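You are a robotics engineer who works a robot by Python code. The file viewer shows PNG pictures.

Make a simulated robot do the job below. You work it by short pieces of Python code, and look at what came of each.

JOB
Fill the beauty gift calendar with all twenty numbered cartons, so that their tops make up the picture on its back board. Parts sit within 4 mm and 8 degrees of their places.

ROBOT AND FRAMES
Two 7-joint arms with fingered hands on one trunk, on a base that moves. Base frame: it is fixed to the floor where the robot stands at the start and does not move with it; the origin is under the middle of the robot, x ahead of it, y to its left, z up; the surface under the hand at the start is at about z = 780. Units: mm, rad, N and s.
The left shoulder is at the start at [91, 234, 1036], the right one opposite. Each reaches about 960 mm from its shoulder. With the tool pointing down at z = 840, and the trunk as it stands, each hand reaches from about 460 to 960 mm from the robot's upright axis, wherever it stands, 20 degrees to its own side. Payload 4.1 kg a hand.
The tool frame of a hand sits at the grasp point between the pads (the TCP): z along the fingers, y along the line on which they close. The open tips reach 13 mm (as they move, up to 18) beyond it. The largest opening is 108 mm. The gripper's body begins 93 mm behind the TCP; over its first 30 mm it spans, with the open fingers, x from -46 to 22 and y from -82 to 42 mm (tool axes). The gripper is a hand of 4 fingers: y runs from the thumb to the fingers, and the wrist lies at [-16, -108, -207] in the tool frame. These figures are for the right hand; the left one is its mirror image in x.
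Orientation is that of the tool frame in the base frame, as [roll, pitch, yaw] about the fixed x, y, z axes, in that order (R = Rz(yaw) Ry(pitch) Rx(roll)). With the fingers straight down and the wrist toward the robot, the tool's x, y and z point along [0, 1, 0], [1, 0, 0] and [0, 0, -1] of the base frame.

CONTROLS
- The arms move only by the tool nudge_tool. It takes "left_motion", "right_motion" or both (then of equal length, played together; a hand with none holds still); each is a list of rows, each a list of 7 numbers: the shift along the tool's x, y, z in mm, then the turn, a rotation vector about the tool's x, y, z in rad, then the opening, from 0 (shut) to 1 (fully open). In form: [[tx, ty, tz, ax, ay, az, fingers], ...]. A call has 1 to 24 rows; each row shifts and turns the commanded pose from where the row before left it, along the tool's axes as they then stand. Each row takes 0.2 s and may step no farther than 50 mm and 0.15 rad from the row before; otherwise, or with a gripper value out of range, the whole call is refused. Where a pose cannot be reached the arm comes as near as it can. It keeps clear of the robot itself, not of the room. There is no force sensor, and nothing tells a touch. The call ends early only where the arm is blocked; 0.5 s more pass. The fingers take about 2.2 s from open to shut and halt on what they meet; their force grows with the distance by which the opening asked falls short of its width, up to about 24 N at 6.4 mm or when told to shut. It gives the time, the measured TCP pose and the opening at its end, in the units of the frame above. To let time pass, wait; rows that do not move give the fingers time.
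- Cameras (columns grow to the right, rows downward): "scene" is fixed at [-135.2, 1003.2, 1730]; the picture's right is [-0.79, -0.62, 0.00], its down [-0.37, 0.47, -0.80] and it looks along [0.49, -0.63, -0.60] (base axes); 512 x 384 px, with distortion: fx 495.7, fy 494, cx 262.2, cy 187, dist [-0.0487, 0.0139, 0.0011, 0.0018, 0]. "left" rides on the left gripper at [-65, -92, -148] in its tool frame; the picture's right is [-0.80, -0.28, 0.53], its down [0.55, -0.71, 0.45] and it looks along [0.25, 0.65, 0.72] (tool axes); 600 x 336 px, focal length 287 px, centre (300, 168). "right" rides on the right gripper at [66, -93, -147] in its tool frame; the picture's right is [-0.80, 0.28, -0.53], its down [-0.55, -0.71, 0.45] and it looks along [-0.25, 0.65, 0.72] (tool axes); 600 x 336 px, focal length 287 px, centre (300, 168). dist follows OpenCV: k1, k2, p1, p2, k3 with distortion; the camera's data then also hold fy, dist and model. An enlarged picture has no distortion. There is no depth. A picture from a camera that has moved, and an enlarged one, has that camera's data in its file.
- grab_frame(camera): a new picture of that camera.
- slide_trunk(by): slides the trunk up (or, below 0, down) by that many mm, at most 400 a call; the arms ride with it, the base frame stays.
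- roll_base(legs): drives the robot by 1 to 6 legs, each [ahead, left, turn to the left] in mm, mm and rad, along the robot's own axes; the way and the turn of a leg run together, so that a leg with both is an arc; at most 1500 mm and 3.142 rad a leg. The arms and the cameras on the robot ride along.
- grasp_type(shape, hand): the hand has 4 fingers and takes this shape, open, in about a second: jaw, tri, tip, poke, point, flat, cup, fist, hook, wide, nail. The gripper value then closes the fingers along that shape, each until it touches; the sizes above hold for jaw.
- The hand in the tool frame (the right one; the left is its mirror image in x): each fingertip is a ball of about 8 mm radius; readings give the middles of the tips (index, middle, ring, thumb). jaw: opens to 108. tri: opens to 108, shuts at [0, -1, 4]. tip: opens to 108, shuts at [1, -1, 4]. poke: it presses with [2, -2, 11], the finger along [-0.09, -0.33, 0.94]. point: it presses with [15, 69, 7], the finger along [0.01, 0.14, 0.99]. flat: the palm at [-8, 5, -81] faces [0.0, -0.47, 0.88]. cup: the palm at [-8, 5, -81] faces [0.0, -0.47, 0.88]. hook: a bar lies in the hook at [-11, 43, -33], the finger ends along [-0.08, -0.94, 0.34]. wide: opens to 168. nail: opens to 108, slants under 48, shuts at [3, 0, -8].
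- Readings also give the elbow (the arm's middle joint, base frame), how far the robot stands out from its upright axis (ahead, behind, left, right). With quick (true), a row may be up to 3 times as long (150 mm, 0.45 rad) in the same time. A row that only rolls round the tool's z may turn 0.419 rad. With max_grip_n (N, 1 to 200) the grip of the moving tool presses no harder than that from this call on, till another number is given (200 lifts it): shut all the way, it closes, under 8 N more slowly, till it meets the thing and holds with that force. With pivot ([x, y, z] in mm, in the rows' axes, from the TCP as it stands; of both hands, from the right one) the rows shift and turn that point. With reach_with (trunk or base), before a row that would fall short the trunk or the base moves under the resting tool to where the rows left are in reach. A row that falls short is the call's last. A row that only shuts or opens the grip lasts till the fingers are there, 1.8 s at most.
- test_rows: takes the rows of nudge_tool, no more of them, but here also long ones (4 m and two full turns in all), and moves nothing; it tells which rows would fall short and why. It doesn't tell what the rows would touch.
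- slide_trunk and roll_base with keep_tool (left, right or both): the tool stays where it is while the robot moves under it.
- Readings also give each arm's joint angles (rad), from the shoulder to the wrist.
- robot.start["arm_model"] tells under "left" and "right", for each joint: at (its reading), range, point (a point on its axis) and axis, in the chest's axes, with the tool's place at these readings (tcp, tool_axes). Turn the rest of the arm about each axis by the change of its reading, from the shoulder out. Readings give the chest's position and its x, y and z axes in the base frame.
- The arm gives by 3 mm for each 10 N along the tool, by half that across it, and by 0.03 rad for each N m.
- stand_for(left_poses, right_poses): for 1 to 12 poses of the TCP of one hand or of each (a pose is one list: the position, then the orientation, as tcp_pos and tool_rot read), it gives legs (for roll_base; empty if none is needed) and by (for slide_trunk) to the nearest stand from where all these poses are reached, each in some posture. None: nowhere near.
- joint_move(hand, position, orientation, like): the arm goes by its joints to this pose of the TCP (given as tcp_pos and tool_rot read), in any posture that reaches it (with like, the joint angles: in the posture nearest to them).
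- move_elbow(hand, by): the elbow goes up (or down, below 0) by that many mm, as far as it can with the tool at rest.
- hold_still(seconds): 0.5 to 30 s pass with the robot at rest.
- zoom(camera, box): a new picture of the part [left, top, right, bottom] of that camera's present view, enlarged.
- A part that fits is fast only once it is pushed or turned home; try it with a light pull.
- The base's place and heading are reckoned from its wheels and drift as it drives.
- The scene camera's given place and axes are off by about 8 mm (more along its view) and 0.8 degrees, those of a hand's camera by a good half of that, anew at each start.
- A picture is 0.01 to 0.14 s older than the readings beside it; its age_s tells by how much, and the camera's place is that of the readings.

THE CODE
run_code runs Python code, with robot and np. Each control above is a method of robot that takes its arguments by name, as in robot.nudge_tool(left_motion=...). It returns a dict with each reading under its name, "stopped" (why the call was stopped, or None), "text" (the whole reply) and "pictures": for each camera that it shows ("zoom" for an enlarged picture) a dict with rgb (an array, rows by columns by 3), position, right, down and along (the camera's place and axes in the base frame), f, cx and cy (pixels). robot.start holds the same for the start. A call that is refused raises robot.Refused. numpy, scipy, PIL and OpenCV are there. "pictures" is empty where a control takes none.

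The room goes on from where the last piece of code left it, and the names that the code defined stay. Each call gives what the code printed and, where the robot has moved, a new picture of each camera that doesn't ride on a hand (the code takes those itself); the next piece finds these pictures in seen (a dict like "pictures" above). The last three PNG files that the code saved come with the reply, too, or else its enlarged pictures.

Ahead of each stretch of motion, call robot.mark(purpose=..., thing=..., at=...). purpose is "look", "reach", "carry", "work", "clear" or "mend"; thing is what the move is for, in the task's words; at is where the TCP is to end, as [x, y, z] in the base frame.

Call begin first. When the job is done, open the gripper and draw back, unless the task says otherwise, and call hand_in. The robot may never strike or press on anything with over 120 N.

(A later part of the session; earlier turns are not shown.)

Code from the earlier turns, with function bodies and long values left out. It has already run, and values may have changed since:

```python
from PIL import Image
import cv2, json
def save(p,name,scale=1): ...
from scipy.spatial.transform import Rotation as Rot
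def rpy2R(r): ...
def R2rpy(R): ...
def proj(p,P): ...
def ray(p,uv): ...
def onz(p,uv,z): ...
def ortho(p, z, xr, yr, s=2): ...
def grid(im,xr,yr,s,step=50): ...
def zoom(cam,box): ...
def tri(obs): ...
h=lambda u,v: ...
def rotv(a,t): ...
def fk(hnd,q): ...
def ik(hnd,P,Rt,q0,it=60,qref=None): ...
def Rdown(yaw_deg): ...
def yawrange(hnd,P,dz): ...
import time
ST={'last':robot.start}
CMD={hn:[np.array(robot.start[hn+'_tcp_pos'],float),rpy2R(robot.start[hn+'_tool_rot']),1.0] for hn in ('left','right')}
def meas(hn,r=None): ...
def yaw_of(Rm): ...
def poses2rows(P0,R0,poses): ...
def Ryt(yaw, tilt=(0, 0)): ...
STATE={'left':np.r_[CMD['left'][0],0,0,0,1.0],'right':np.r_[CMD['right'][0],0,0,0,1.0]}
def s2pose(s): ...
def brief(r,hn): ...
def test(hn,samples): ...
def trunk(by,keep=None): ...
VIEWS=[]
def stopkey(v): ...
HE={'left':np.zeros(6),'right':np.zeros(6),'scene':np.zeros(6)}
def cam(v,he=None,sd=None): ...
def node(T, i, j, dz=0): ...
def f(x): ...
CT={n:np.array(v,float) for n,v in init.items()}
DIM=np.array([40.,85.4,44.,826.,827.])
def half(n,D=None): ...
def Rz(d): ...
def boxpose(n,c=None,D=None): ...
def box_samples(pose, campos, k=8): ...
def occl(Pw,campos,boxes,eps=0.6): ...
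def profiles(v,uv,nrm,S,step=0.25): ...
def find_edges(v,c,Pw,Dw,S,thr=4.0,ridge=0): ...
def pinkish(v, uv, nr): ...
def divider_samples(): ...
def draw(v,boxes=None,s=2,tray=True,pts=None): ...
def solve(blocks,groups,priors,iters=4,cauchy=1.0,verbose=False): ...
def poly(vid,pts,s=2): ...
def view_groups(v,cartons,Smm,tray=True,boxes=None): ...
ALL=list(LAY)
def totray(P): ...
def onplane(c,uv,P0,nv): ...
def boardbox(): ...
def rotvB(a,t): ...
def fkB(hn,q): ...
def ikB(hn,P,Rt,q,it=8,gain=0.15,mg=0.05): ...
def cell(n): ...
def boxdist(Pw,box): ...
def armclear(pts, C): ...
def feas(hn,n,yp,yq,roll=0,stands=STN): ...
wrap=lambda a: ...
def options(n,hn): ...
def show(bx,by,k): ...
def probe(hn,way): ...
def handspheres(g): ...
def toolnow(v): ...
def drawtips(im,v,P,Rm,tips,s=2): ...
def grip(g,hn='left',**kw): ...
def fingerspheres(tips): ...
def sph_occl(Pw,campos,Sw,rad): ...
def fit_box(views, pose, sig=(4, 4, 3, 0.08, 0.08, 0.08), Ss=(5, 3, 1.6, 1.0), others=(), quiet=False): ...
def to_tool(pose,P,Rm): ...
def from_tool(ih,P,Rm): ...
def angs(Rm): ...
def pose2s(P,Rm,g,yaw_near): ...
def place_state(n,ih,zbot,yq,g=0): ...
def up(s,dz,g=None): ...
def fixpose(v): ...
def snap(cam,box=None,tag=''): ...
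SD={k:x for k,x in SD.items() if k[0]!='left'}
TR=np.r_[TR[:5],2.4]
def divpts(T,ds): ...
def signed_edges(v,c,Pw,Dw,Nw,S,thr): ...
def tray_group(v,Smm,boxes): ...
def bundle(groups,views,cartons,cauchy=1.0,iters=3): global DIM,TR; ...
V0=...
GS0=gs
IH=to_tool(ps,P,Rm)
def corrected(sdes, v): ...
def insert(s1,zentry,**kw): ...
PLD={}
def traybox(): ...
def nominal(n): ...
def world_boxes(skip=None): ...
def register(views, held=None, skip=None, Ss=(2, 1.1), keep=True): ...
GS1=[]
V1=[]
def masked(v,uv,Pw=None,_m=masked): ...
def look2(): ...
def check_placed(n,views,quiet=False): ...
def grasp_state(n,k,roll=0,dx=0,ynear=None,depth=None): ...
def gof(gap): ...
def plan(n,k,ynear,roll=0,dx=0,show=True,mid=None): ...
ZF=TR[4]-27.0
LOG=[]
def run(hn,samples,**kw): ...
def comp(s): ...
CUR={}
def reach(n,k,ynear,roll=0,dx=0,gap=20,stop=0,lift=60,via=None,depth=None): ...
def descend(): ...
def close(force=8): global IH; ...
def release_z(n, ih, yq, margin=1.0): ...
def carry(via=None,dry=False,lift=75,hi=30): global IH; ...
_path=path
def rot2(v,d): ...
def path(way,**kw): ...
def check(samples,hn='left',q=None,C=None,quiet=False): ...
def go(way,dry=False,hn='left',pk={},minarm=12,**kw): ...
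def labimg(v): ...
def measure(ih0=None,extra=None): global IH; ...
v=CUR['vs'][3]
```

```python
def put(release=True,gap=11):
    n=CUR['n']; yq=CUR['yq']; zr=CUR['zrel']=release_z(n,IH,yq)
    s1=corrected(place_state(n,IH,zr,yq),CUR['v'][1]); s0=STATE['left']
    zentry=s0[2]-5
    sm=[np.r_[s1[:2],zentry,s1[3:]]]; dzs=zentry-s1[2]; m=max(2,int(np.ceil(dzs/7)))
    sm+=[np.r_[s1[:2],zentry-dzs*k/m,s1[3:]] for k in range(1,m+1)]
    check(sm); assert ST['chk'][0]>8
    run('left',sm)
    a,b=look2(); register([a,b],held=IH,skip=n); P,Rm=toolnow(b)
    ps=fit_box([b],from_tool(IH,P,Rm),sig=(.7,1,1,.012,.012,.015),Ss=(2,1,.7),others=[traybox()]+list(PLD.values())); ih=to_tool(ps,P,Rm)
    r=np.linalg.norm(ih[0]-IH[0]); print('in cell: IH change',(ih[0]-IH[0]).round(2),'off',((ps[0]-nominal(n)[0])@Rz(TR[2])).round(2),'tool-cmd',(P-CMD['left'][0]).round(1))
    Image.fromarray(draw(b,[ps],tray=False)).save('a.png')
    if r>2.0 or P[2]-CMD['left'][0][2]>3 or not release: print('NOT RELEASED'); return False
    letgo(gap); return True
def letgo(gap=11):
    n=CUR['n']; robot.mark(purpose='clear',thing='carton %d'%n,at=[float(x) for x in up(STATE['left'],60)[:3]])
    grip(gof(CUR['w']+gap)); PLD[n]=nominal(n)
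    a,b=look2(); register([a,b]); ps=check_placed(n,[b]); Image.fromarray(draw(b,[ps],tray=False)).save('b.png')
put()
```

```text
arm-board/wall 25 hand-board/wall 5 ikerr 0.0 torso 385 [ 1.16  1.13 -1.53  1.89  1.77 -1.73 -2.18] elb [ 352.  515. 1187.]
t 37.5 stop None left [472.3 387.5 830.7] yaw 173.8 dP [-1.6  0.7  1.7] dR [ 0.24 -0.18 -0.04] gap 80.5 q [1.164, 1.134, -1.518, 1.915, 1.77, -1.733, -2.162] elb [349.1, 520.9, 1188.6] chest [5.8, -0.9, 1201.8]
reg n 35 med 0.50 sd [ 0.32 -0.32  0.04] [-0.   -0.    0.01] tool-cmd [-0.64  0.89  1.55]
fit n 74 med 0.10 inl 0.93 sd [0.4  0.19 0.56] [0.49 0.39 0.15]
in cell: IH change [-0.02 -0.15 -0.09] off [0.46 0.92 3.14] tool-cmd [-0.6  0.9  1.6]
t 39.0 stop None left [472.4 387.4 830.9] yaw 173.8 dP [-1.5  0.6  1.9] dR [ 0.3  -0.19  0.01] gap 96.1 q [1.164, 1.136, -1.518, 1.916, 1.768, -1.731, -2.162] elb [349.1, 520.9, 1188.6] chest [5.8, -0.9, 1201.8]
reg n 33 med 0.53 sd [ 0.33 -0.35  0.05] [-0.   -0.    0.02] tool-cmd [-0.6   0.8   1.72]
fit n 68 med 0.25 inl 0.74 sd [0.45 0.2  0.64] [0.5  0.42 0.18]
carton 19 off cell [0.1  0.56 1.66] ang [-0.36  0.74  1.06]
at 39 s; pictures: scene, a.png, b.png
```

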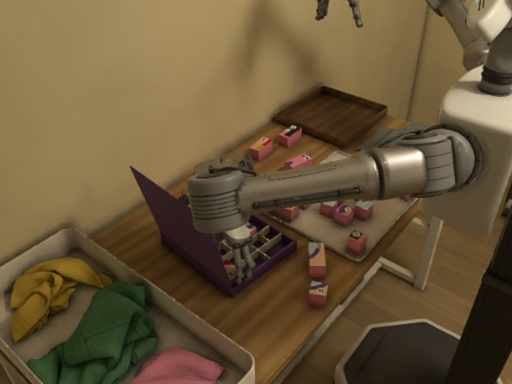

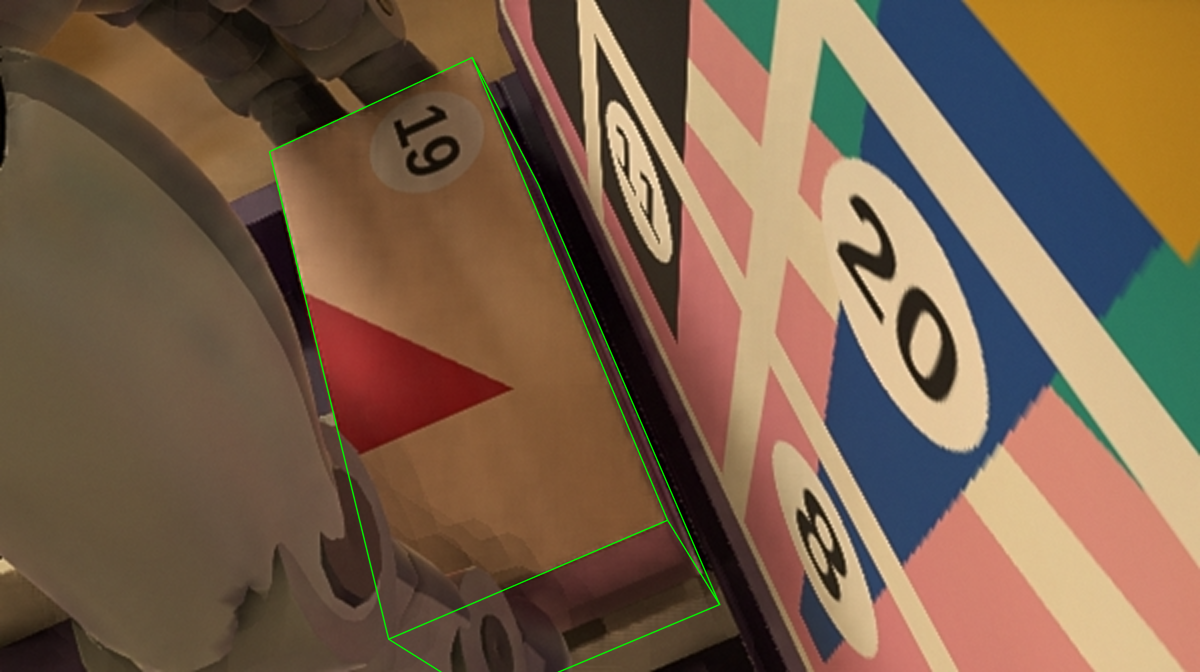

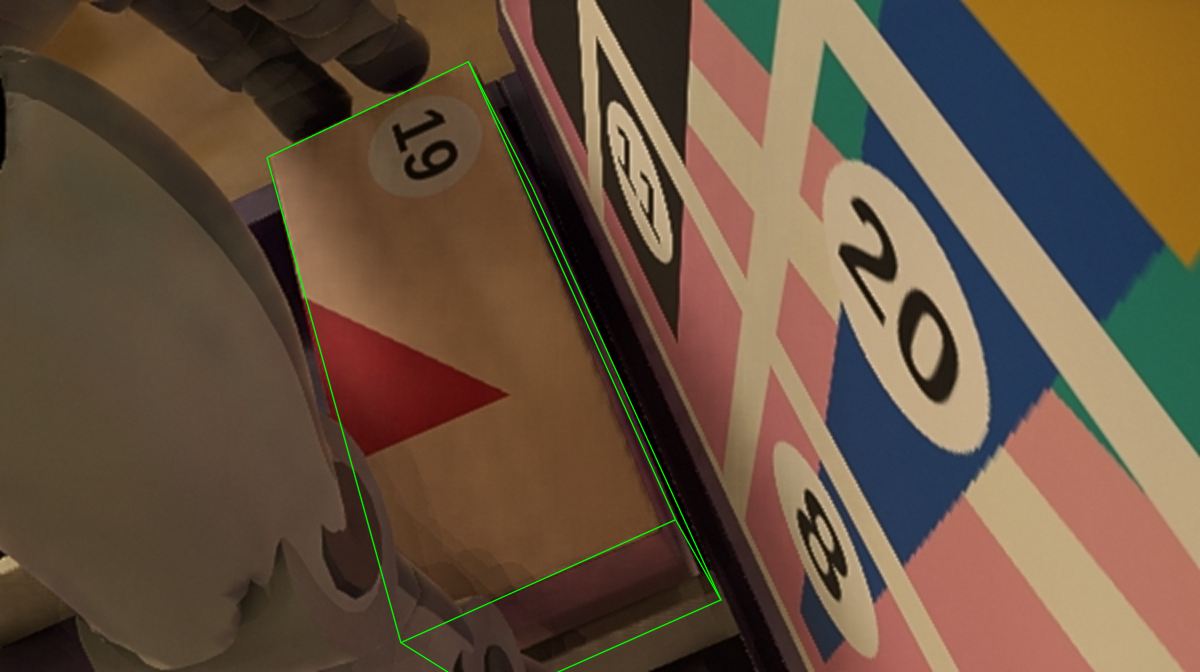

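```python
PLD[19]=nominal(19)
r=trunk(100); brief(r,'left')
def plan(n,k,ynear,roll=0,dx=0,show=True):
    gs_,w=grasp_state(n,k,roll,dx,ynear); ih=to_tool(boxpose(n),*s2pose(gs_)[:2]); yq=TR[2]+90*k
    pl=place_state(n,ih,ZF+8,yq); pl[6]=gof(w); gs_[6]=gof(w+20); s0=STATE['left']
    way=[s0]+([up(s0,60)] if s0[2]<890 else [])+[up(gs_,80),gs_,up(gs_,75,gof(w)),up(pl,70),pl]
    way=np.array(way)
    for w_ in way: w_[4:6]=rot2(w_[4:6],-w_[3])
    sm=[]
    for A,B in zip(way[:-1],way[1:]):
        m=max(1,int(np.ceil(max(np.linalg.norm(B[:3]-A[:3])/110,abs(B[3]-A[3])/26)))); sm+=[A+(B-A)*t/m for t in range(1,m+1)]
    for w_ in sm: w_[4:6]=rot2(w_[4:6],w_[3])
    print(n,'pick %.0f place %.0f'%(gs_[3],pl[3]),end=' | '); check(sm)
    try: print('   ',test('left',sm)['text'].split('\nleft fingertips')[0][:210])
    except robot.Refused as e: print('   refused',e)
plan(10,-2,-54,-14,2);plan(16,-2,-156,-14,2);plan(16,0,24,14,-2);plan(6,-2,-181);plan(6,0,0);plan(7,0,-90);plan(8,-1,-17);plan(8,-2,-107);plan(15,-1,-39);plan(15,-2,-129);plan(11,0,-180);plan(11,1,-90);plan(2,1,-162);plan(3,-2,-91,-8);plan(5,-2,-91);plan(18,1,-118);plan(13,1,-88);plan(4,-2,-106);plan(4,-1,-16);plan(9,-2,4)
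```

```text
t 40.8 stop None left [473.7 386.9 928.1] yaw 173.7 dP [-0.2  0.1 -0.9] dR [-0.05  0.3  -0.11] gap 96.1 q [1.173, 1.133, -1.534, 1.909, 1.778, -1.723, -2.171] elb [350.1, 516.9, 1293.5] chest [6.1, 0.1, 1302.5]
10 pick -54 place -187 | arm-board/wall 58 hand-board/wall 6 ikerr 0.0 torso 217 [ 1.19  0.46 -1.65  0.63  1.72 -1.74 -2.79] elb [ 447.  306. 1187.]
    every row is in reach
16 pick -156 place -187 | arm-board/wall 70 hand-board/wall 6 ikerr 0.0 torso 224 [ 1.13  0.75 -1.57  1.24  1.68 -1.71 -2.48] elb [ 415.  414. 1210.]
    every row is in reach
16 pick 24 place -7 | arm-board/wall 10 hand-board/wall -9 ikerr 165.7 torso -15 [ 0.14  0.17  0.02  1.83  0.01 -1.3  -0.15] elb [159. 301. 934.]
    left hand would fall short: row 8, 9, 10, 11, 12, 13 (row 8: joint 3, 4 at its end (1 is at the shoulder); short by 25.0 mm and 0.384 rad; another posture of the arm reaches the last pose; with reach_with the r
6 pick -181 place -187 | arm-board/wall 67 hand-board/wall 62 ikerr 0.0 torso 350 [ 1.05  0.88 -1.47  1.63  1.78 -1.59 -2.35] elb [ 386.  461. 1213.]
    every row is in reach
6 pick -1 place -7 | arm-board/wall 49 hand-board/wall 31 ikerr 0.0 torso 218 [ 0.39  1.15 -1.17  2.11  0.14 -0.92  1.34] elb [ 197.  569. 1148.]
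    every row is in reach
7 pick -91 place -7 | arm-board/wall 17 hand-board/wall 60 ikerr 0.0 torso 325 [ 0.59  1.03 -1.15  1.81  0.39 -0.83  1.15] elb [ 266.  534. 1143.]
    every row is in reach
8 pick -17 place -97 | arm-board/wall 65 hand-board/wall 62 ikerr 0.0 torso 273 [ 1.17  1.   -1.69  1.76  2.04 -0.57 -1.13] elb [ 380.  484. 1262.]
    every row is in reach
8 pick -107 place -187 | arm-board/wall 93 hand-board/wall 98 ikerr 0.0 torso 353 [ 1.13  0.66 -1.47  1.46  1.82 -1.62 -2.28] elb [ 427.  382. 1199.]
    every row is in reach
15 pick -39 place -97 | arm-board/wall 58 hand-board/wall 74 ikerr 0.0 torso 238 [ 1.1   0.76 -1.4   1.24  2.09 -0.91 -1.32] elb [ 412.  417. 1207.]
    every row is in reach
15 pick -129 place -187 | arm-board/wall 59 hand-board/wall 98 ikerr 0.0 torso 333 [ 1.22  0.22 -1.42  0.48  1.75 -1.8  -2.79] elb [ 451.  212. 1180.]
    every row is in reach
11 pick -180 place -7 | arm-board/wall 42 hand-board/wall 99 ikerr 0.0 torso 189 [ 0.18  0.81 -0.93  2.19  0.04 -1.25  1.08] elb [ 157.  495. 1029.]
    every row is in reach
11 pick -90 place 83 | arm-board/wall 31 hand-board/wall 68 ikerr 107.6 torso 101 [ 0.84  0.72 -1.48  2.06  0.81 -2.01  3.  ] elb [ 362.  428. 1119.]
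    left hand would fall short: row 9, 10, 11, 12, 13, 14 (row 9: joint 3, 4 at its end (1 is at the shoulder); short by 29.0 mm and 0.401 rad; another posture of the arm reaches the last pose; with reach_with the 
2 pick -162 place 83 | arm-board/wall 52 hand-board/wall 18 ikerr 0.0 torso 203 [ 0.66  0.97 -1.32  2.07  0.64 -1.89  2.73] elb [ 288.  516. 1137.]
    every row is in reach
3 pick -91 place -187 | arm-board/wall 63 hand-board/wall 18 ikerr 0.0 torso 270 [ 1.15  0.87 -1.63  1.48  1.78 -1.59 -2.42] elb [ 400.  451. 1236.]
    every row is in reach
5 pick -91 place -187 | arm-board/wall 51 hand-board/wall 90 ikerr 1.5 torso 246 [ 1.21  0.26 -1.44  0.36  1.73 -1.81 -2.95] elb [ 450.  228. 1178.]
    every row is in reach
18 pick -117 place 83 | arm-board/wall 42 hand-board/wall 18 ikerr 0.0 torso 255 [ 0.69  0.51 -0.84  1.32  0.31 -1.85  2.12] elb [ 344.  374. 1059.]
    every row is in reach
13 pick -88 place 83 | arm-board/wall 98 hand-board/wall 107 ikerr 0.0 torso 165 [ 0.46 -0.08 -0.18  1.32 -0.63 -1.85  1.63] elb [266. 186. 973.]
    every row is in reach
4 pick -105 place -187 | arm-board/wall 86 hand-board/wall 107 ikerr 0.0 torso 141 [ 1.19  0.85 -1.67  1.74  1.87 -1.42 -2.25] elb [ 409.  440. 1244.]
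    every row is in reach
4 pick -15 place -97 | arm-board/wall 30 hand-board/wall 79 ikerr 0.0 torso 1 [ 1.09  1.18 -1.7   1.94  1.95 -0.52 -1.14] elb [ 328.  535. 1275.]
    left hand would fall short: row 7, 8, 9, 10 (row 7: the arm would meet the robot's body; short by 40.0 mm and 0.192 rad; another posture of the arm reaches the last pose; with reach_with the robot looks for a p
9 pick 4 place -187 | arm-board/wall 88 hand-board/wall 39 ikerr 5.3 torso 318 [ 1.54  0.8  -2.55  1.51 -0.73  0.99  0.19] elb [ 436.  406. 1339.]
    left hand would fall short: row 9 (row 9: the arm is stretched; short by 7.0 mm and 0.0 rad; another posture of the arm reaches the last pose; with reach_with the robot looks for a place from which the rows are
at 41 s; pictures: scene
```

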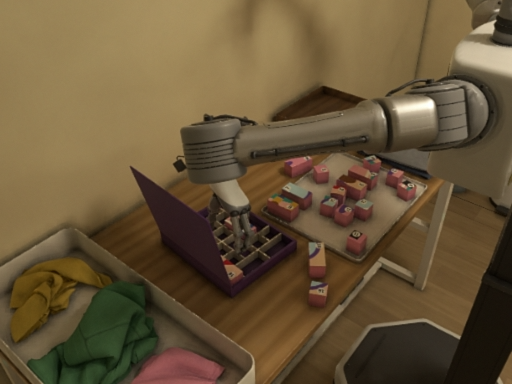

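```python
def grasp_state(n,k,roll=0,dx=0,ynear=None,depth=None):
    th=CT[n][2]; yp=th+90*k
    if ynear is not None: yp=ynear+wrap(yp-ynear)
    R0=Rdown(yp); Rt=R0@Rot.from_euler('y',roll,degrees=True).as_matrix(); pose=boxpose(n)
    tips=np.array([[-9,0,3.9],[9,0,3.8],[2.5,0,2.7]]); zt=(tips@Rt.T)[:,2]
    d=6.3 if depth is None else depth; w=2*pose[2][k%2]
    P=np.r_[pose[0][:2],pose[0][2]+pose[2][2]-d-zt.max()]+R0@np.array([dx-0.5,1.0 if w<50 else -0.5,0]); P[:2]-=(Rt@[0,0,3.6])[:2]
    return pose2s(P,Rt,0,yp),w
def pickclear(n,gs_,gap):
    # clearance of the open fingertips from other cartons at the grasp pose
    P,Rm,_=s2pose(gs_); yg=gap/2+8; S=np.array([(-9,yg,4,8.5),(9,yg,4,8.5),(3.5,-yg,3,8.5),(-9,yg+7,-10,10),(9,yg+7,-10,10),(3.5,-yg-5,-10,11),(30,33,-38,11),(29,5,-36,10)])
    W=P+S[:,:3]@Rm.T; d={m:float((boxdist(W,b)-S[:,3]).min().round(1)) for m,b in world_boxes(n).items()}
    return {m:x for m,x in d.items() if x<15}
gs_,w=grasp_state(10,-2,-14,1,-54); print(pickclear(10,gs_,105))
reach(10,-2,-54,roll=-14,dx=1)
```

```text
{}
arm-board/wall 58 hand-board/wall 31 ikerr 0.0 torso 218 [ 0.34  1.28 -1.37  2.31  0.47 -0.44  0.55] elb [ 165.  592. 1179.]
t 45.7 stop None left [320.7 205.2 822.1] yaw -54.3 dP [-1.8  0.8  0.9] dR [-0.06  0.14 -0.05] gap 102.8 q [0.316, 1.279, -1.34, 2.328, 0.489, -0.456, 0.529] elb [155.9, 595.8, 1180.3] chest [3.3, -0.4, 1303.7]
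reg n 644 med 0.68 sd [-0.27 -0.6   0.75] [-0.06 -0.   -0.08] tool-cmd [-2.31  0.49  0.12]
grasp error (tool) [-0.8 -0.9  0.3] world [-1.2  0.2 -0.1]
at 46 s; pictures: scene, a.png
```

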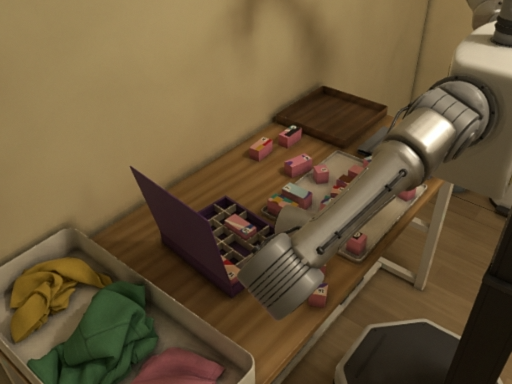

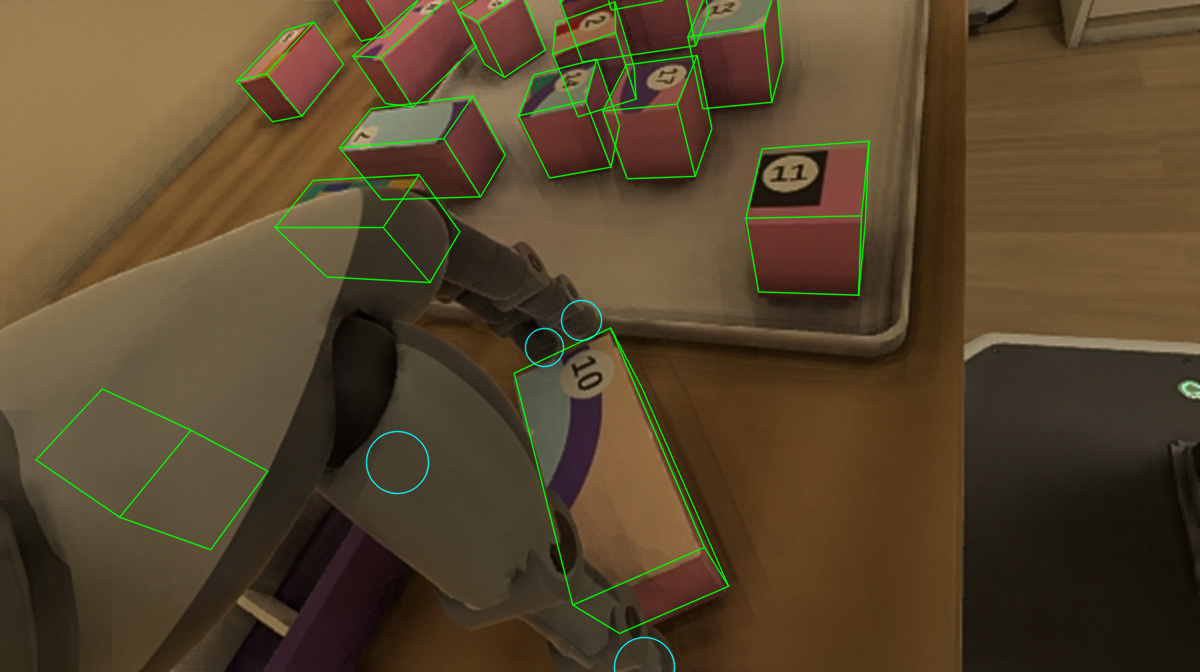

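```python
def recal():
    old={n:CT[n].copy() for n in CT}
    cov=bundle(GS0+GS1,V0+V1,ALL,cauchy=.5,iters=3)
    print('TR',TR,'DIM',DIM); print('HE',HE['left'][:3],np.degrees(HE['left'][3:]),cov['he_left'][:3])
    print({n:(CT[n]-old[n]).round(1).tolist() for n in CT if np.abs(CT[n]-old[n]).max()>.5})
    global ZF; ZF=TR[4]-27.0
t0=time.time(); recal(); print(time.time()-t0)
register(list(CUR['v']),keep=False)
close()
carry(dry=True)
```

```text
n 8860 med 0.14 inl 0.95
TR [553.244 288.624  -6.724  45.961 814.2     3.091] DIM [ 39.59   85.475  43.961 825.076 829.045]
HE [ 1.271 -1.265 -4.882] [ 0.219 -0.019  0.031] [0.704 0.774 0.997]
{15: [-0.1, 0.5, -0.0], 6: [0.0, 0.5, -0.0], 7: [-0.0, 0.6, -0.1], 14: [-0.1, 0.6, -0.1], 2: [-0.2, 0.7, 0.0], 3: [-0.2, 0.7, -0.0], 5: [-0.2, 0.7, -0.0], 18: [-0.3, 0.7, -0.0], 17: [-0.1, 0.8, -0.1], 12: [-0.2, 0.7, -0.0], 13: [-0.3, 0.8, -0.0], 4: [-0.3, 0.8, -0.0], 11: [-0.1, 0.9, -0.0], 10: [-0.0, 0.6, 0.0], 16: [0.0, 0.8, -0.0]}
2.3231091499328613
reg n 703 med 0.40 sd [-0.36 -0.81  1.26] [-0.09 -0.07 -0.05] tool-cmd [-2.4   0.28  0.64]
t 47.0 stop None left [320.7 205.3 822.4] yaw -54.3 dP [-1.8  0.9  1.2] dR [ 0.    0.05 -0.05] gap 83.3 q [0.316, 1.281, -1.34, 2.33, 0.487, -0.456, 0.529] elb [155.9, 595.8, 1180.3] chest [3.2, -0.3, 1303.7]
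tips [[-9.6, 48.4, 4.1], [7.7, 50.0, 4.4], [27.3, -7.4, -60.7], [5.8, -49.3, 2.9]]
reg n 549 med 0.51 sd [-0.22 -0.47  0.7 ] [-0.06 -0.08 -0.05] tool-cmd [-2.38  0.82  0.38]
fit n 73 med 0.13 inl 0.90 sd [0.21 0.21 0.45] [0.31 0.35 0.21]
moved [-0.3  0.5 -0.9] ang [ 1.9 -2.2  0.1] IH [ 4.5  0.6 18.9]
arm-board/wall 56 hand-board/wall 11 ikerr 0.0 torso 221 [ 1.22  0.5  -1.65  0.72  1.7  -1.78 -2.72] elb [ 448.  317. 1207.]
22 every row is in reach
at 47 s; pictures: scene, b.png
```

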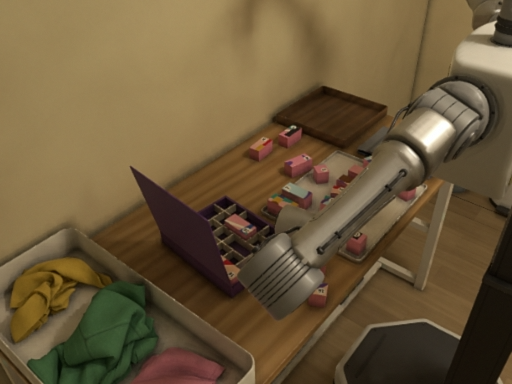

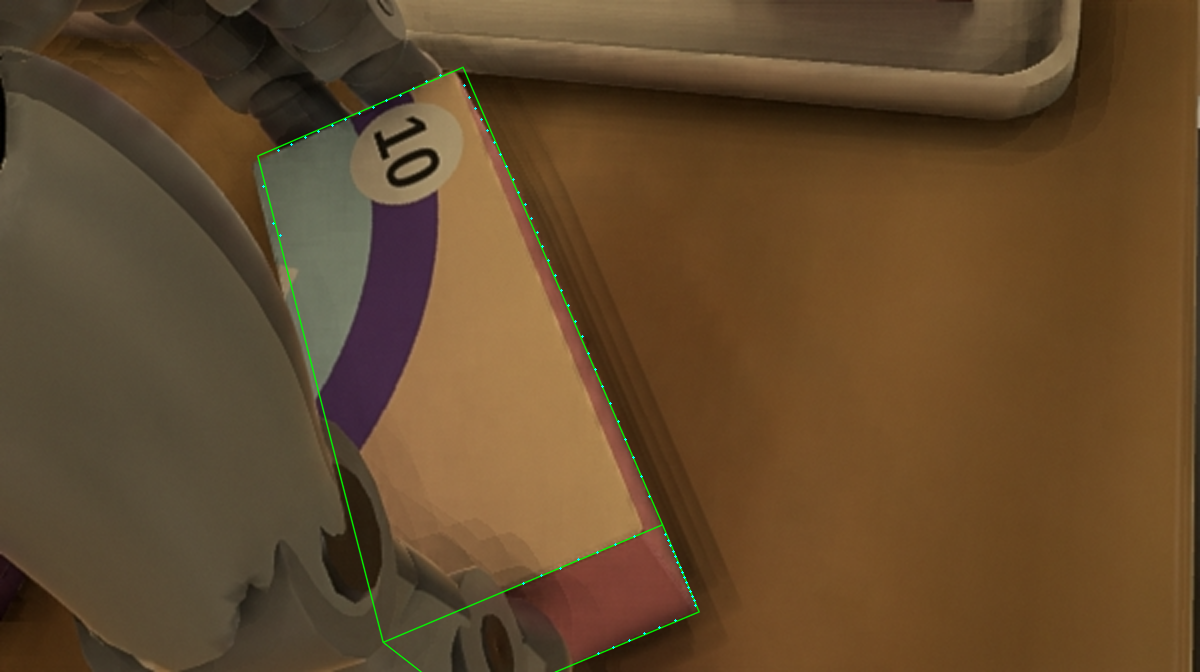

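```python
def box_score(v,ps,others):
    c=cam(v); sm=box_samples(ps,c['position'],k=14); Pw=ps[0]+(sm[:,:3]*ps[2])@ps[1].T; Dw=sm[:,3:]@ps[1].T
    pxmm=v['f']/((ps[0]-c['position'])@c['along']); uv,nr,ok=find_edges(v,c,Pw,Dw,max(1.2,.5*pxmm),thr=3.0)
    ok&=~masked(v,uv,Pw)&~occl(Pw,c['position'],others); r=((proj(c,Pw)-uv)*nr).sum(1)/pxmm
    return float((ok*np.exp(-0.5*(r/.25)**2)).sum())
def fit_multi(views,pose,Rm,others=(),rng=(1.5,1.5),zs=(0,),sig=(1.5,1.5,.4,.002,.002,.03)):
    best=None
    for dx in (-rng[0],0,rng[0]):
        for dy in (-rng[1],0,rng[1]):
            for dz in zs:
                o=Rm@[dx,dy,0]; o[2]=dz
                ps=fit_box(views,(pose[0]+o,pose[1],pose[2]),sig=sig,Ss=(1.5,1.0,.6),others=others,quiet=True)
                sc=sum(box_score(v,ps,others) for v in views)
                if best is None or sc>best[0]: best=(sc,ps)
    return best[1],best[0]
def inhand():
    global IH
    n=CUR['n']; a,b=look2(); print('tips',b['tips'][[0,1,3]].tolist())
    P,Rm=toolnow(b); ih=to_tool(boxpose(n),P,Rm); ih[0][1]=(b['tips'][:2,1].mean()+b['tips'][3,1])/2+.8
    register([a],held=ih,skip=n); P,Rm=toolnow(b); oth=list(world_boxes(n).values())
    ps,sc=fit_multi([b],from_tool(ih,P,Rm),Rm,oth)
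    ps=fit_box([b],ps,sig=(1,1,.5,.008,.008,.02),Ss=(.8,.6),others=oth); IH=to_tool(ps,P,Rm)
    print('score %.0f'%sc,'moved',(ps[0]-boxpose(n)[0]).round(1),'ang',(angs(ps[1])-[0,0,wrap(CT[n][2])]).round(1),'IH',IH[0].round(1))
    Image.fromarray(draw(b,[ps],tray=False,pts=b['used'])).save('c.png')
def close(force=8):
    grip(0,max_grip_n=force); inhand()
inhand()
```

```text
tips [[-9.6, 48.4, 4.1], [7.7, 50.0, 4.4], [5.8, -49.3, 2.9]]
reg n 600 med 0.31 sd [-0.11 -1.08  1.5 ] [-0.08 -0.04 -0.05] tool-cmd [-2.27  0.21  1.18]
fit n 111 med 0.05 inl 0.87 sd [0.13 0.15 0.41] [0.21 0.19 0.12]
score 92 moved [0.3 0.5 0.5] ang [-0.1  0.2 -0.4] IH [ 5.1  0.4 18.1]
at 47 s; pictures: c.png
```

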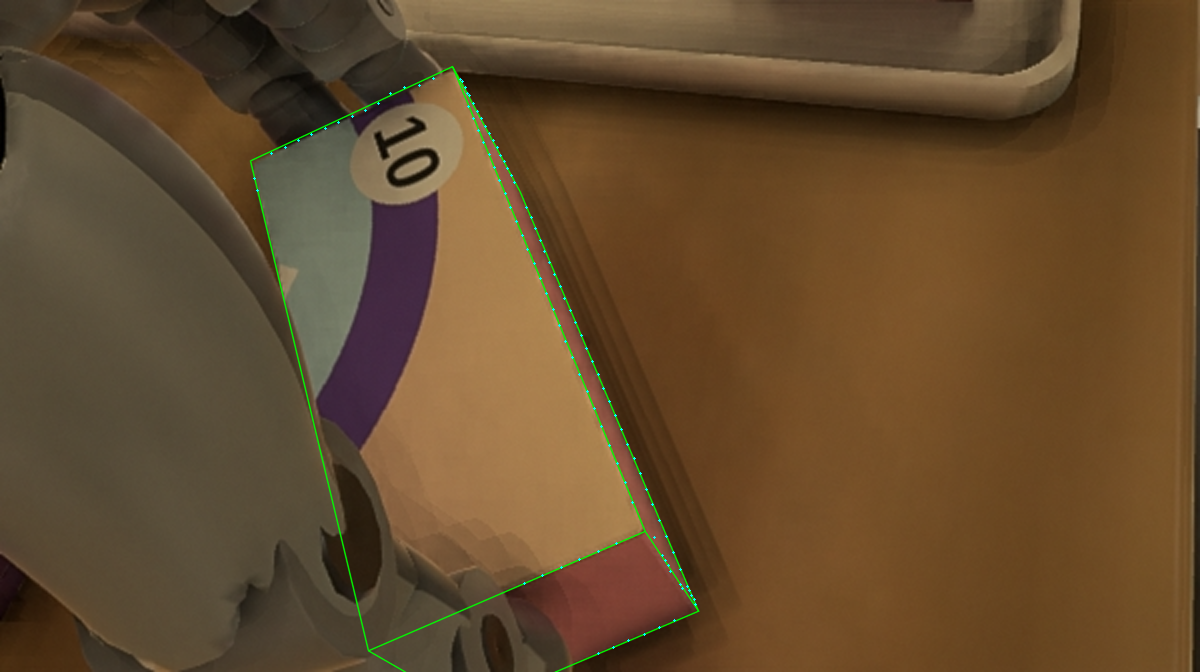

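```python
import inspect
def register(views,held=None,skip=None,Ss=(2.5,1.5,1.0),keep=True):
    key=stopkey(views[0]); boxes=world_boxes(skip); SD.setdefault(key,np.zeros(6))
    for Smm in Ss:
        gs=[]
        for v in views:
            bx=dict(boxes)
            if held is not None: bx['h']=from_tool(held,*toolnow(v))
            gs+=view_groups(v,[n for n in CT if n not in PLD and n!=skip],Smm,tray=False,boxes=bx)
            gs+=tray_group(v,Smm,bx.values())[0]
        if not gs: break
        B={'tr':TR,'dim':DIM,'he_left':HE['left'],key:SD[key]}; B.update({('c',n):CT[n] for n in CT})
        Pr={k:(B[k].copy(),[0]*len(B[k])) for k in B}; Pr[key]=(np.zeros(6),[.8]*3+[.0015]*3)
        for n in CT: Pr[('c',n)]=(CT[n].copy(),[.5,.5,.4])
        B,cov,rs=solve({k:x.copy() for k,x in B.items()},gs,Pr,iters=3,cauchy=.4*Smm+.2); SD[key]=B[key]
    if gs:
        r=np.concatenate(rs); P,Rm=toolnow(views[0])
        print('reg n',len(r),'med %.2f'%np.median(np.abs(r)),'sd',SD[key][:3].round(2),np.degrees(SD[key][3:]).round(2),'+-',cov[key][:3].round(1),'tool-cmd',(P-CMD['left'][0]).round(2))
        if keep: GS1.extend(gs); V1.extend(views)
    else: print('nothing to register')
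carry()
v=CUR['vs'][3]; Image.fromarray(draw(v,[],pts=tray_group(v,1,[from_tool(IH,*toolnow(v))])[1])).save('c.png')
```

```text
arm-board/wall 54 hand-board/wall 10 ikerr 0.0 torso 221 [ 1.22  0.51 -1.63  0.71  1.72 -1.78 -2.76] elb [ 447.  322. 1208.]
t 52.7 stop None left [655.2 369.1 865.1] yaw 173.6 dP [-1.6 -0.3  0.3] dR [0.01 0.24 0.05] gap 80.0 q [1.218, 0.581, -1.581, 0.841, 1.703, -1.791, -2.688] elb [442.8, 345.7, 1211.9] chest [6.6, -1.0, 1299.6]
reg n 245 med 0.20 sd [-0.22  0.39  0.59] [-0.01  0.01 -0.  ] +- [0.3 0.3 0.5] tool-cmd [-1.71  1.36  0.79]
fit n 230 med 0.12 inl 0.92 sd [0.16 0.05 0.31] [0.13 0.2  0.08]
IH change [-0.19 -0.03  0.58] [ 0.6  -1.34  0.35] | off cell [-0.74  1.3  37.08] ang [ 1.29 -0.53 -0.33] zrel 788.6
at 53 s; pictures: scene, a.png, b.png, c.png
```

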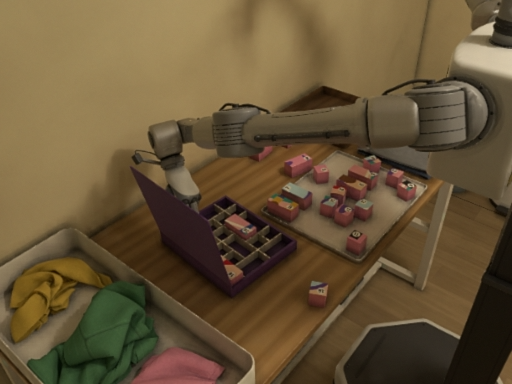

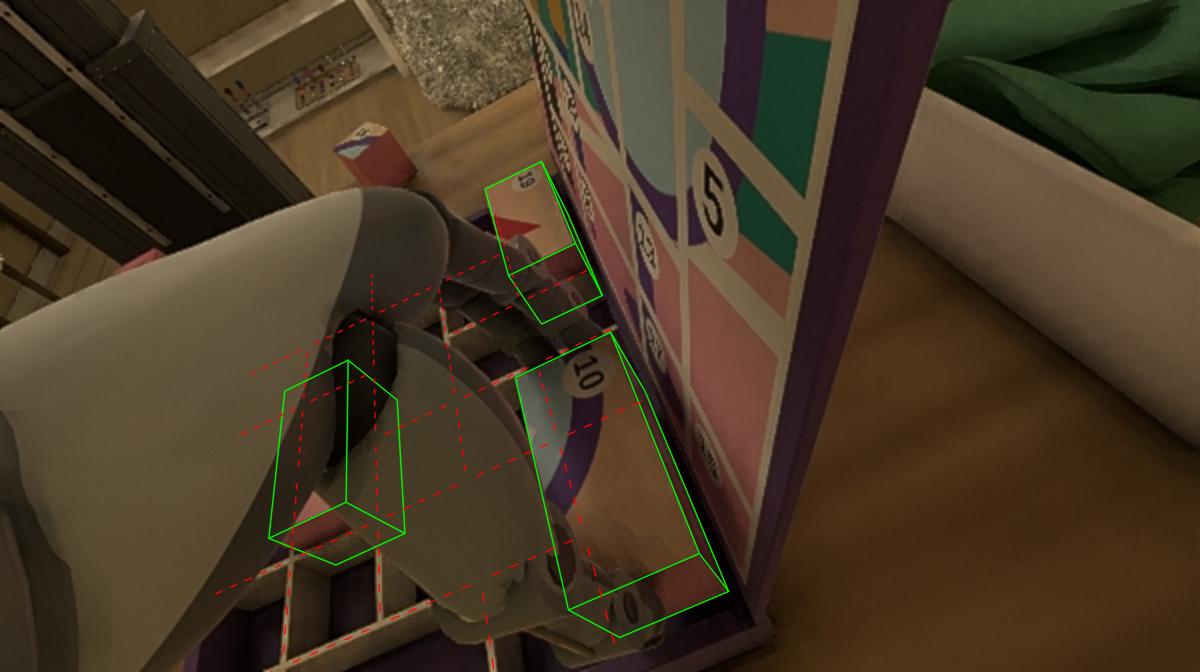

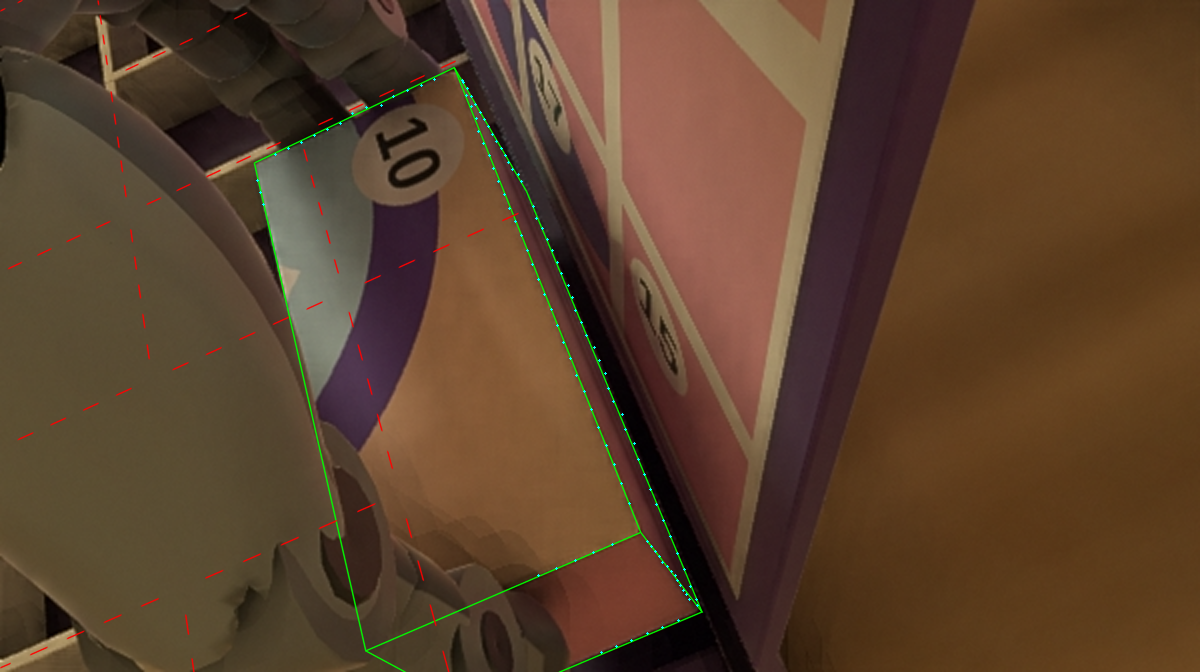

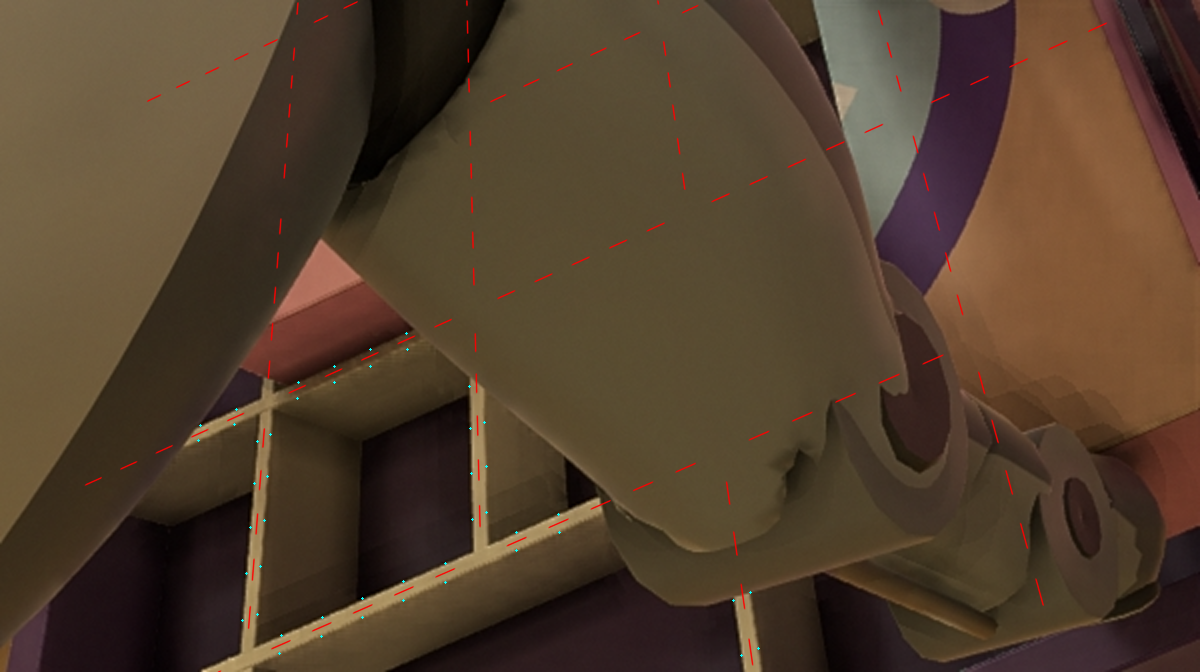

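```python
def labimg(v):
    if 'lab3' not in v:
        im=cv2.GaussianBlur(v['rgb'].astype(np.float32),(0,0),0.6); lum=cv2.GaussianBlur(im.mean(2),(0,0),14)
        v['lab3']=(im*110/(lum[...,None]+25)).astype(np.float32)
    return v['lab3']
measure(CUR['IH0'])
def check_placed(n,views,quiet=False):
    oth=[traybox()]+list(world_boxes(n).values())
    ps,sc=fit_multi(views,nominal(n),Rz(TR[2]),oth,rng=(1,1),sig=(1.5,1.5,.6,.003,.003,.03))
    print('carton',n,'score %.0f'%sc,'off cell',((ps[0]-nominal(n)[0])@Rz(TR[2])).round(2),'ang',(angs(ps[1])-[0,0,TR[2]]).round(2)); return ps
put()
```

```text
reg n 244 med 0.19 sd [-0.25  0.36  0.6 ] [-0.01  0.02 -0.  ] +- [0.3 0.3 0.5] tool-cmd [-1.74  1.33  0.8 ]
fit n 230 med 0.11 inl 0.89 sd [0.16 0.04 0.33] [0.13 0.2  0.08]
IH change [-0.15  0.06  0.52] [ 0.49 -1.23  0.39] | off cell [-0.86  1.22 37.14] ang [ 1.19 -0.39 -0.34] zrel 788.6
arm-board/wall 60 hand-board/wall 3 ikerr 0.6 torso 403 [ 1.16  0.35 -1.58  0.37  1.64 -1.77 -2.94] elb [ 445.  266. 1164.]
t 54.4 stop None left [657.9 368.5 830.9] yaw 173.7 dP [0.2 0.  2.9] dR [ 0.16  0.25 -0.16] gap 80.7 q [1.176, 0.391, -1.613, 0.459, 1.689, -1.765, -2.897] elb [443.4, 282.0, 1170.4] chest [5.1, -0.9, 1301.9]
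reg n 140 med 0.20 sd [-0.65  0.84  0.25] [-0.    0.04 -0.01] +- [0.4 0.5 0.5] tool-cmd [1.08 0.82 2.78]
fit n 63 med 0.13 inl 0.79 sd [0.43 0.23 0.6 ] [0.55 0.4  0.19]
in cell: IH change [-0.04  0.36  0.36] off [ 2.44 -0.01  2.04] tool-cmd [1.1 0.8 2.8]
t 55.9 stop None left [657.4 369.6 827. ] yaw 173.6 dP [-0.3  1.1 -1. ] dR [ 0.04  0.26 -0.27] gap 97.8 q [1.176, 0.401, -1.614, 0.485, 1.691, -1.763, -2.882] elb [445.0, 287.7, 1174.9] chest [6.9, -0.2, 1300.2]
reg n 145 med 0.27 sd [-1.15 -0.91  1.23] [-0.03  0.    0.02] +- [0.4 0.4 0.5] tool-cmd [0.88 1.24 0.37]
carton 10 score 56 off cell [0.58 0.16 0.23] ang [-0.    0.04  0.21]
at 56 s; pictures: scene, a.png, b.png
```

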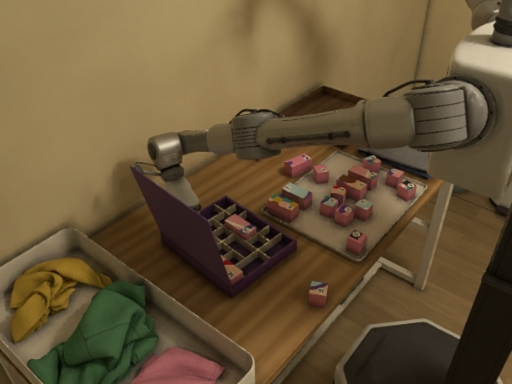

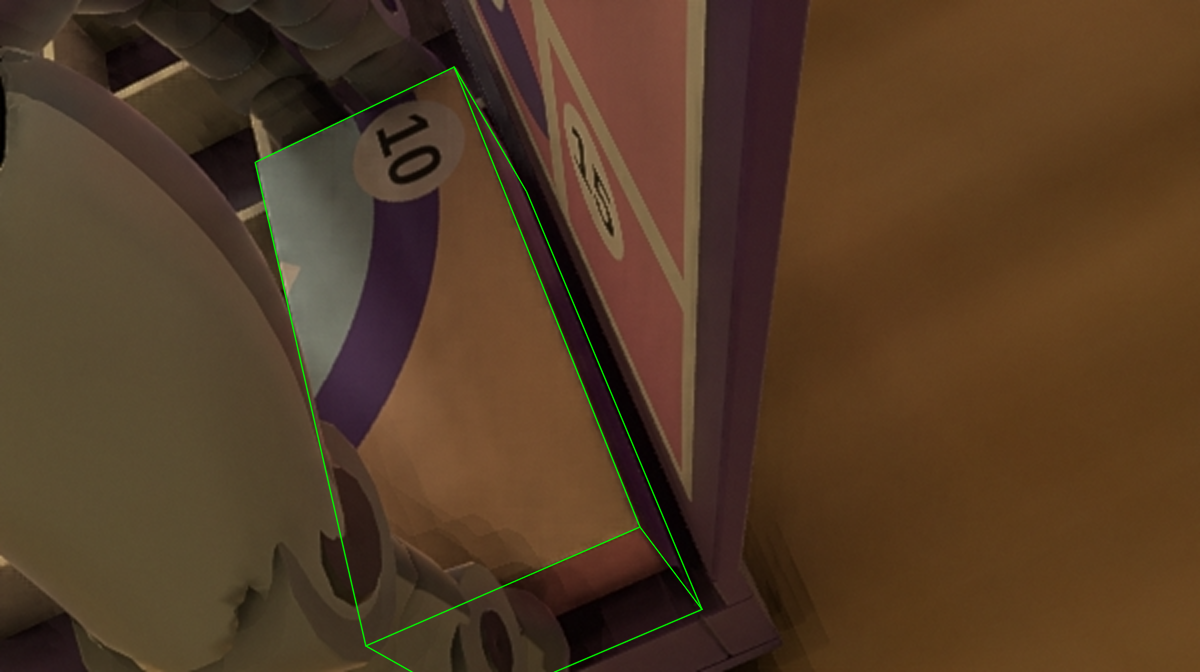

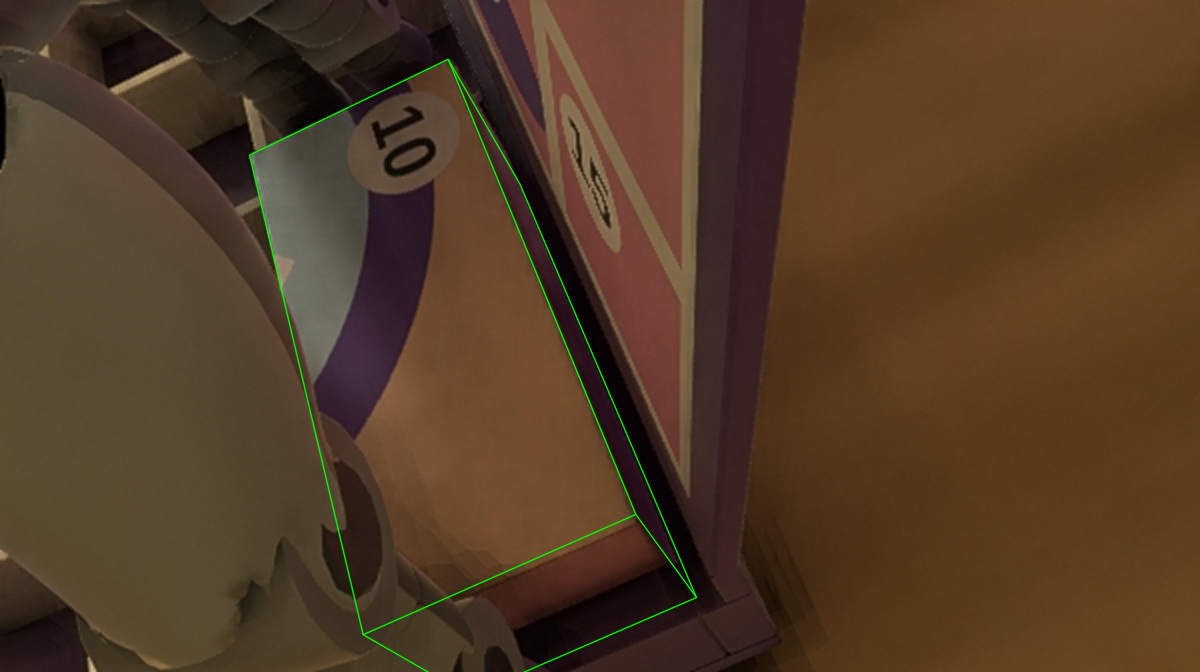

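```python
def tray_shift():
    v=snap('scene',[120,155,300,300]); ref=VIEWS[20]; out=[]
    for (x0,y0,x1,y1) in [(290,335,345,382),(455,215,495,255),(35,20,75,60),(115,190,150,245)]:
        A=ref['rgb'][y0:y1,x0:x1].astype(np.float32).mean(2); B=v['rgb'][y0:y1,x0:x1].astype(np.float32).mean(2)
        try:
            cc,Wm=cv2.findTransformECC(A,B,np.eye(2,3,dtype=np.float32),cv2.MOTION_TRANSLATION,(3,50,1e-5),None,3); out.append((round(cc,2),Wm[:,2].astype(float).round(2).tolist()))
        except Exception as e: out.append(None)
    print('tray shift px (about 1 mm each)',out); return v
tray_shift()
gs_,w=grasp_state(16,-2,-14,1,-156); print(pickclear(16,gs_,60))
reach(16,-2,-156,roll=-14,dx=0)
```

```text
tray shift px (about 1 mm each) [(0.81, [0.66, 1.65]), (0.97, [-0.15, 0.11]), (0.86, [0.74, 1.89]), (0.93, [-0.01, 0.76])]
{}
arm-board/wall 60 hand-board/wall 5 ikerr 0.0 torso 226 [ 0.9   1.16 -1.72  2.3   1.56 -1.17 -1.43] elb [ 300.  547. 1224.]
t 60.1 stop None left [253.3 301.2 821.9] yaw -156.1 dP [-0.5  1.8  1.7] dR [-0.1   0.17 -0.06] gap 60.3 q [0.892, 1.176, -1.705, 2.316, 1.559, -1.18, -1.431] elb [292.0, 549.7, 1225.1] chest [4.6, 0.7, 1300.4]
reg n 85 med 0.26 sd [-0.42 -1.52  0.31] [-0.01 -0.    0.  ] +- [0.5 0.4 0.6] tool-cmd [-1.49  1.53  1.52]
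grasp error (tool) [-1.6 -0.1 -1. ] world [-0.4  1.2  1.3]
at 60 s; pictures: scene, a.png
```

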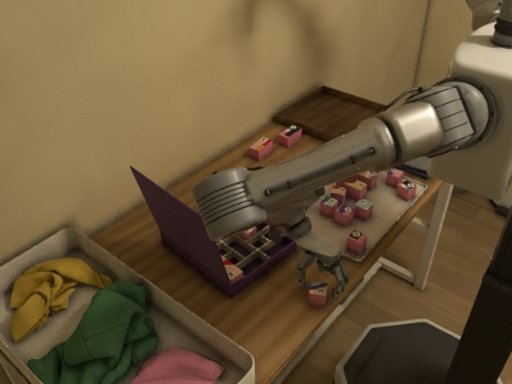

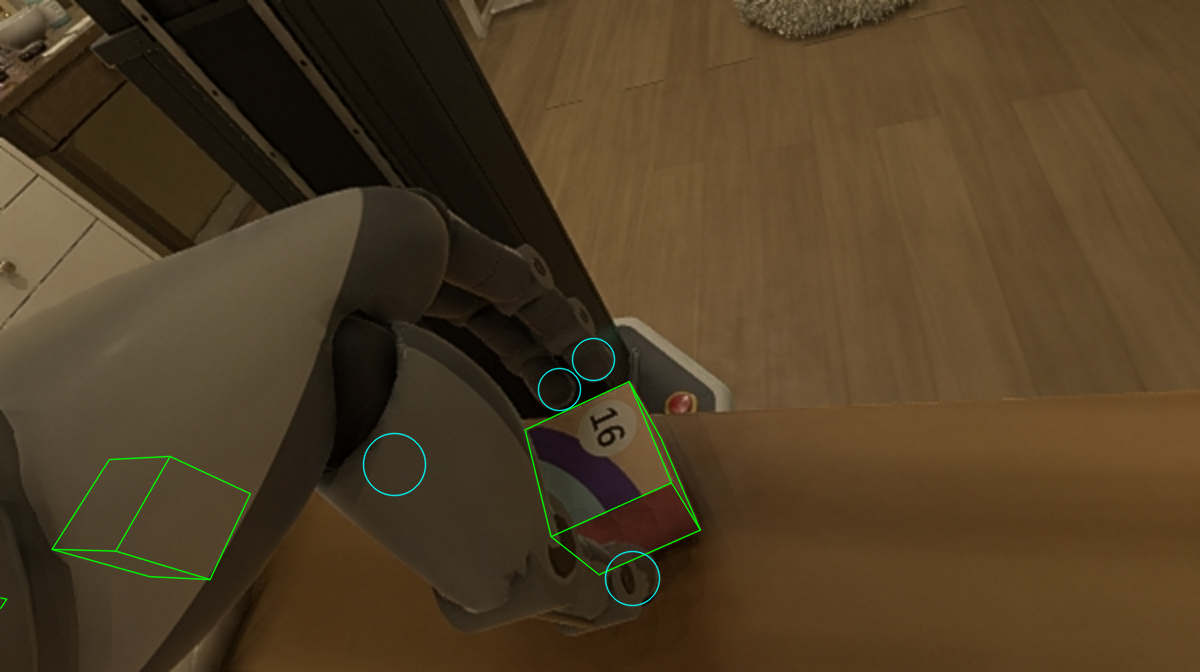

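```python
def tray_fit(show=None,box=[190,190,310,295]):
    v=snap('scene',box); T=TR.copy(); T0=TR.copy()
    for S in (2,1.2):
        gs,uv=tray_group(v,S,PLD.values())
        B,cov,rs=solve({'tr':T,'he_scene':HE['scene'].copy()},gs,{'tr':(T0,[3,3,1,0,0,0]),'he_scene':(HE['scene'].copy(),[0]*6)},cauchy=.4); T=B['tr']
    print('tray moved',(T-T0)[:3].round(2),'n',len(rs[0]),'med %.2f'%np.median(np.abs(rs[0])))
    if show: Image.fromarray(draw(v,list(PLD.values()))).save(show)
    return v
v=tray_fit('a.png')
v2=snap('scene',[120,155,300,300]); Image.fromarray(np.vstack([np.hstack([VIEWS[20]['rgb'],v2['rgb']]),np.hstack([np.clip(128+3*(v2['rgb'].astype(int)-VIEWS[20]['rgb']),0,255).astype(np.uint8)]*2)])).save('b.png')
close()
```

```text
tray moved [ 0.03  0.   -0.03] n 141 med 0.11
t 61.6 stop None left [253.6 301.3 821.8] yaw -156.1 dP [-0.2  1.9  1.6] dR [-0.1   0.17 -0.06] gap 35.2 q [0.892, 1.176, -1.705, 2.316, 1.559, -1.18, -1.431] elb [292.0, 549.7, 1225.1] chest [4.7, 0.8, 1300.4]
tips [[-10.5, 23.7, 3.6], [8.8, 23.0, 4.4], [2.1, -28.8, 3.7]]
nothing to register
fit n 78 med 0.06 inl 0.97 sd [0.23 0.14 0.42] [0.23 0.29 0.25]
score 70 moved [ 1.8  2.8 -0.2] ang [-0.1  0.1  0.4] IH [ 4.7 -2.5 17.9]
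at 62 s; pictures: scene, a.png, b.png, c.png
```

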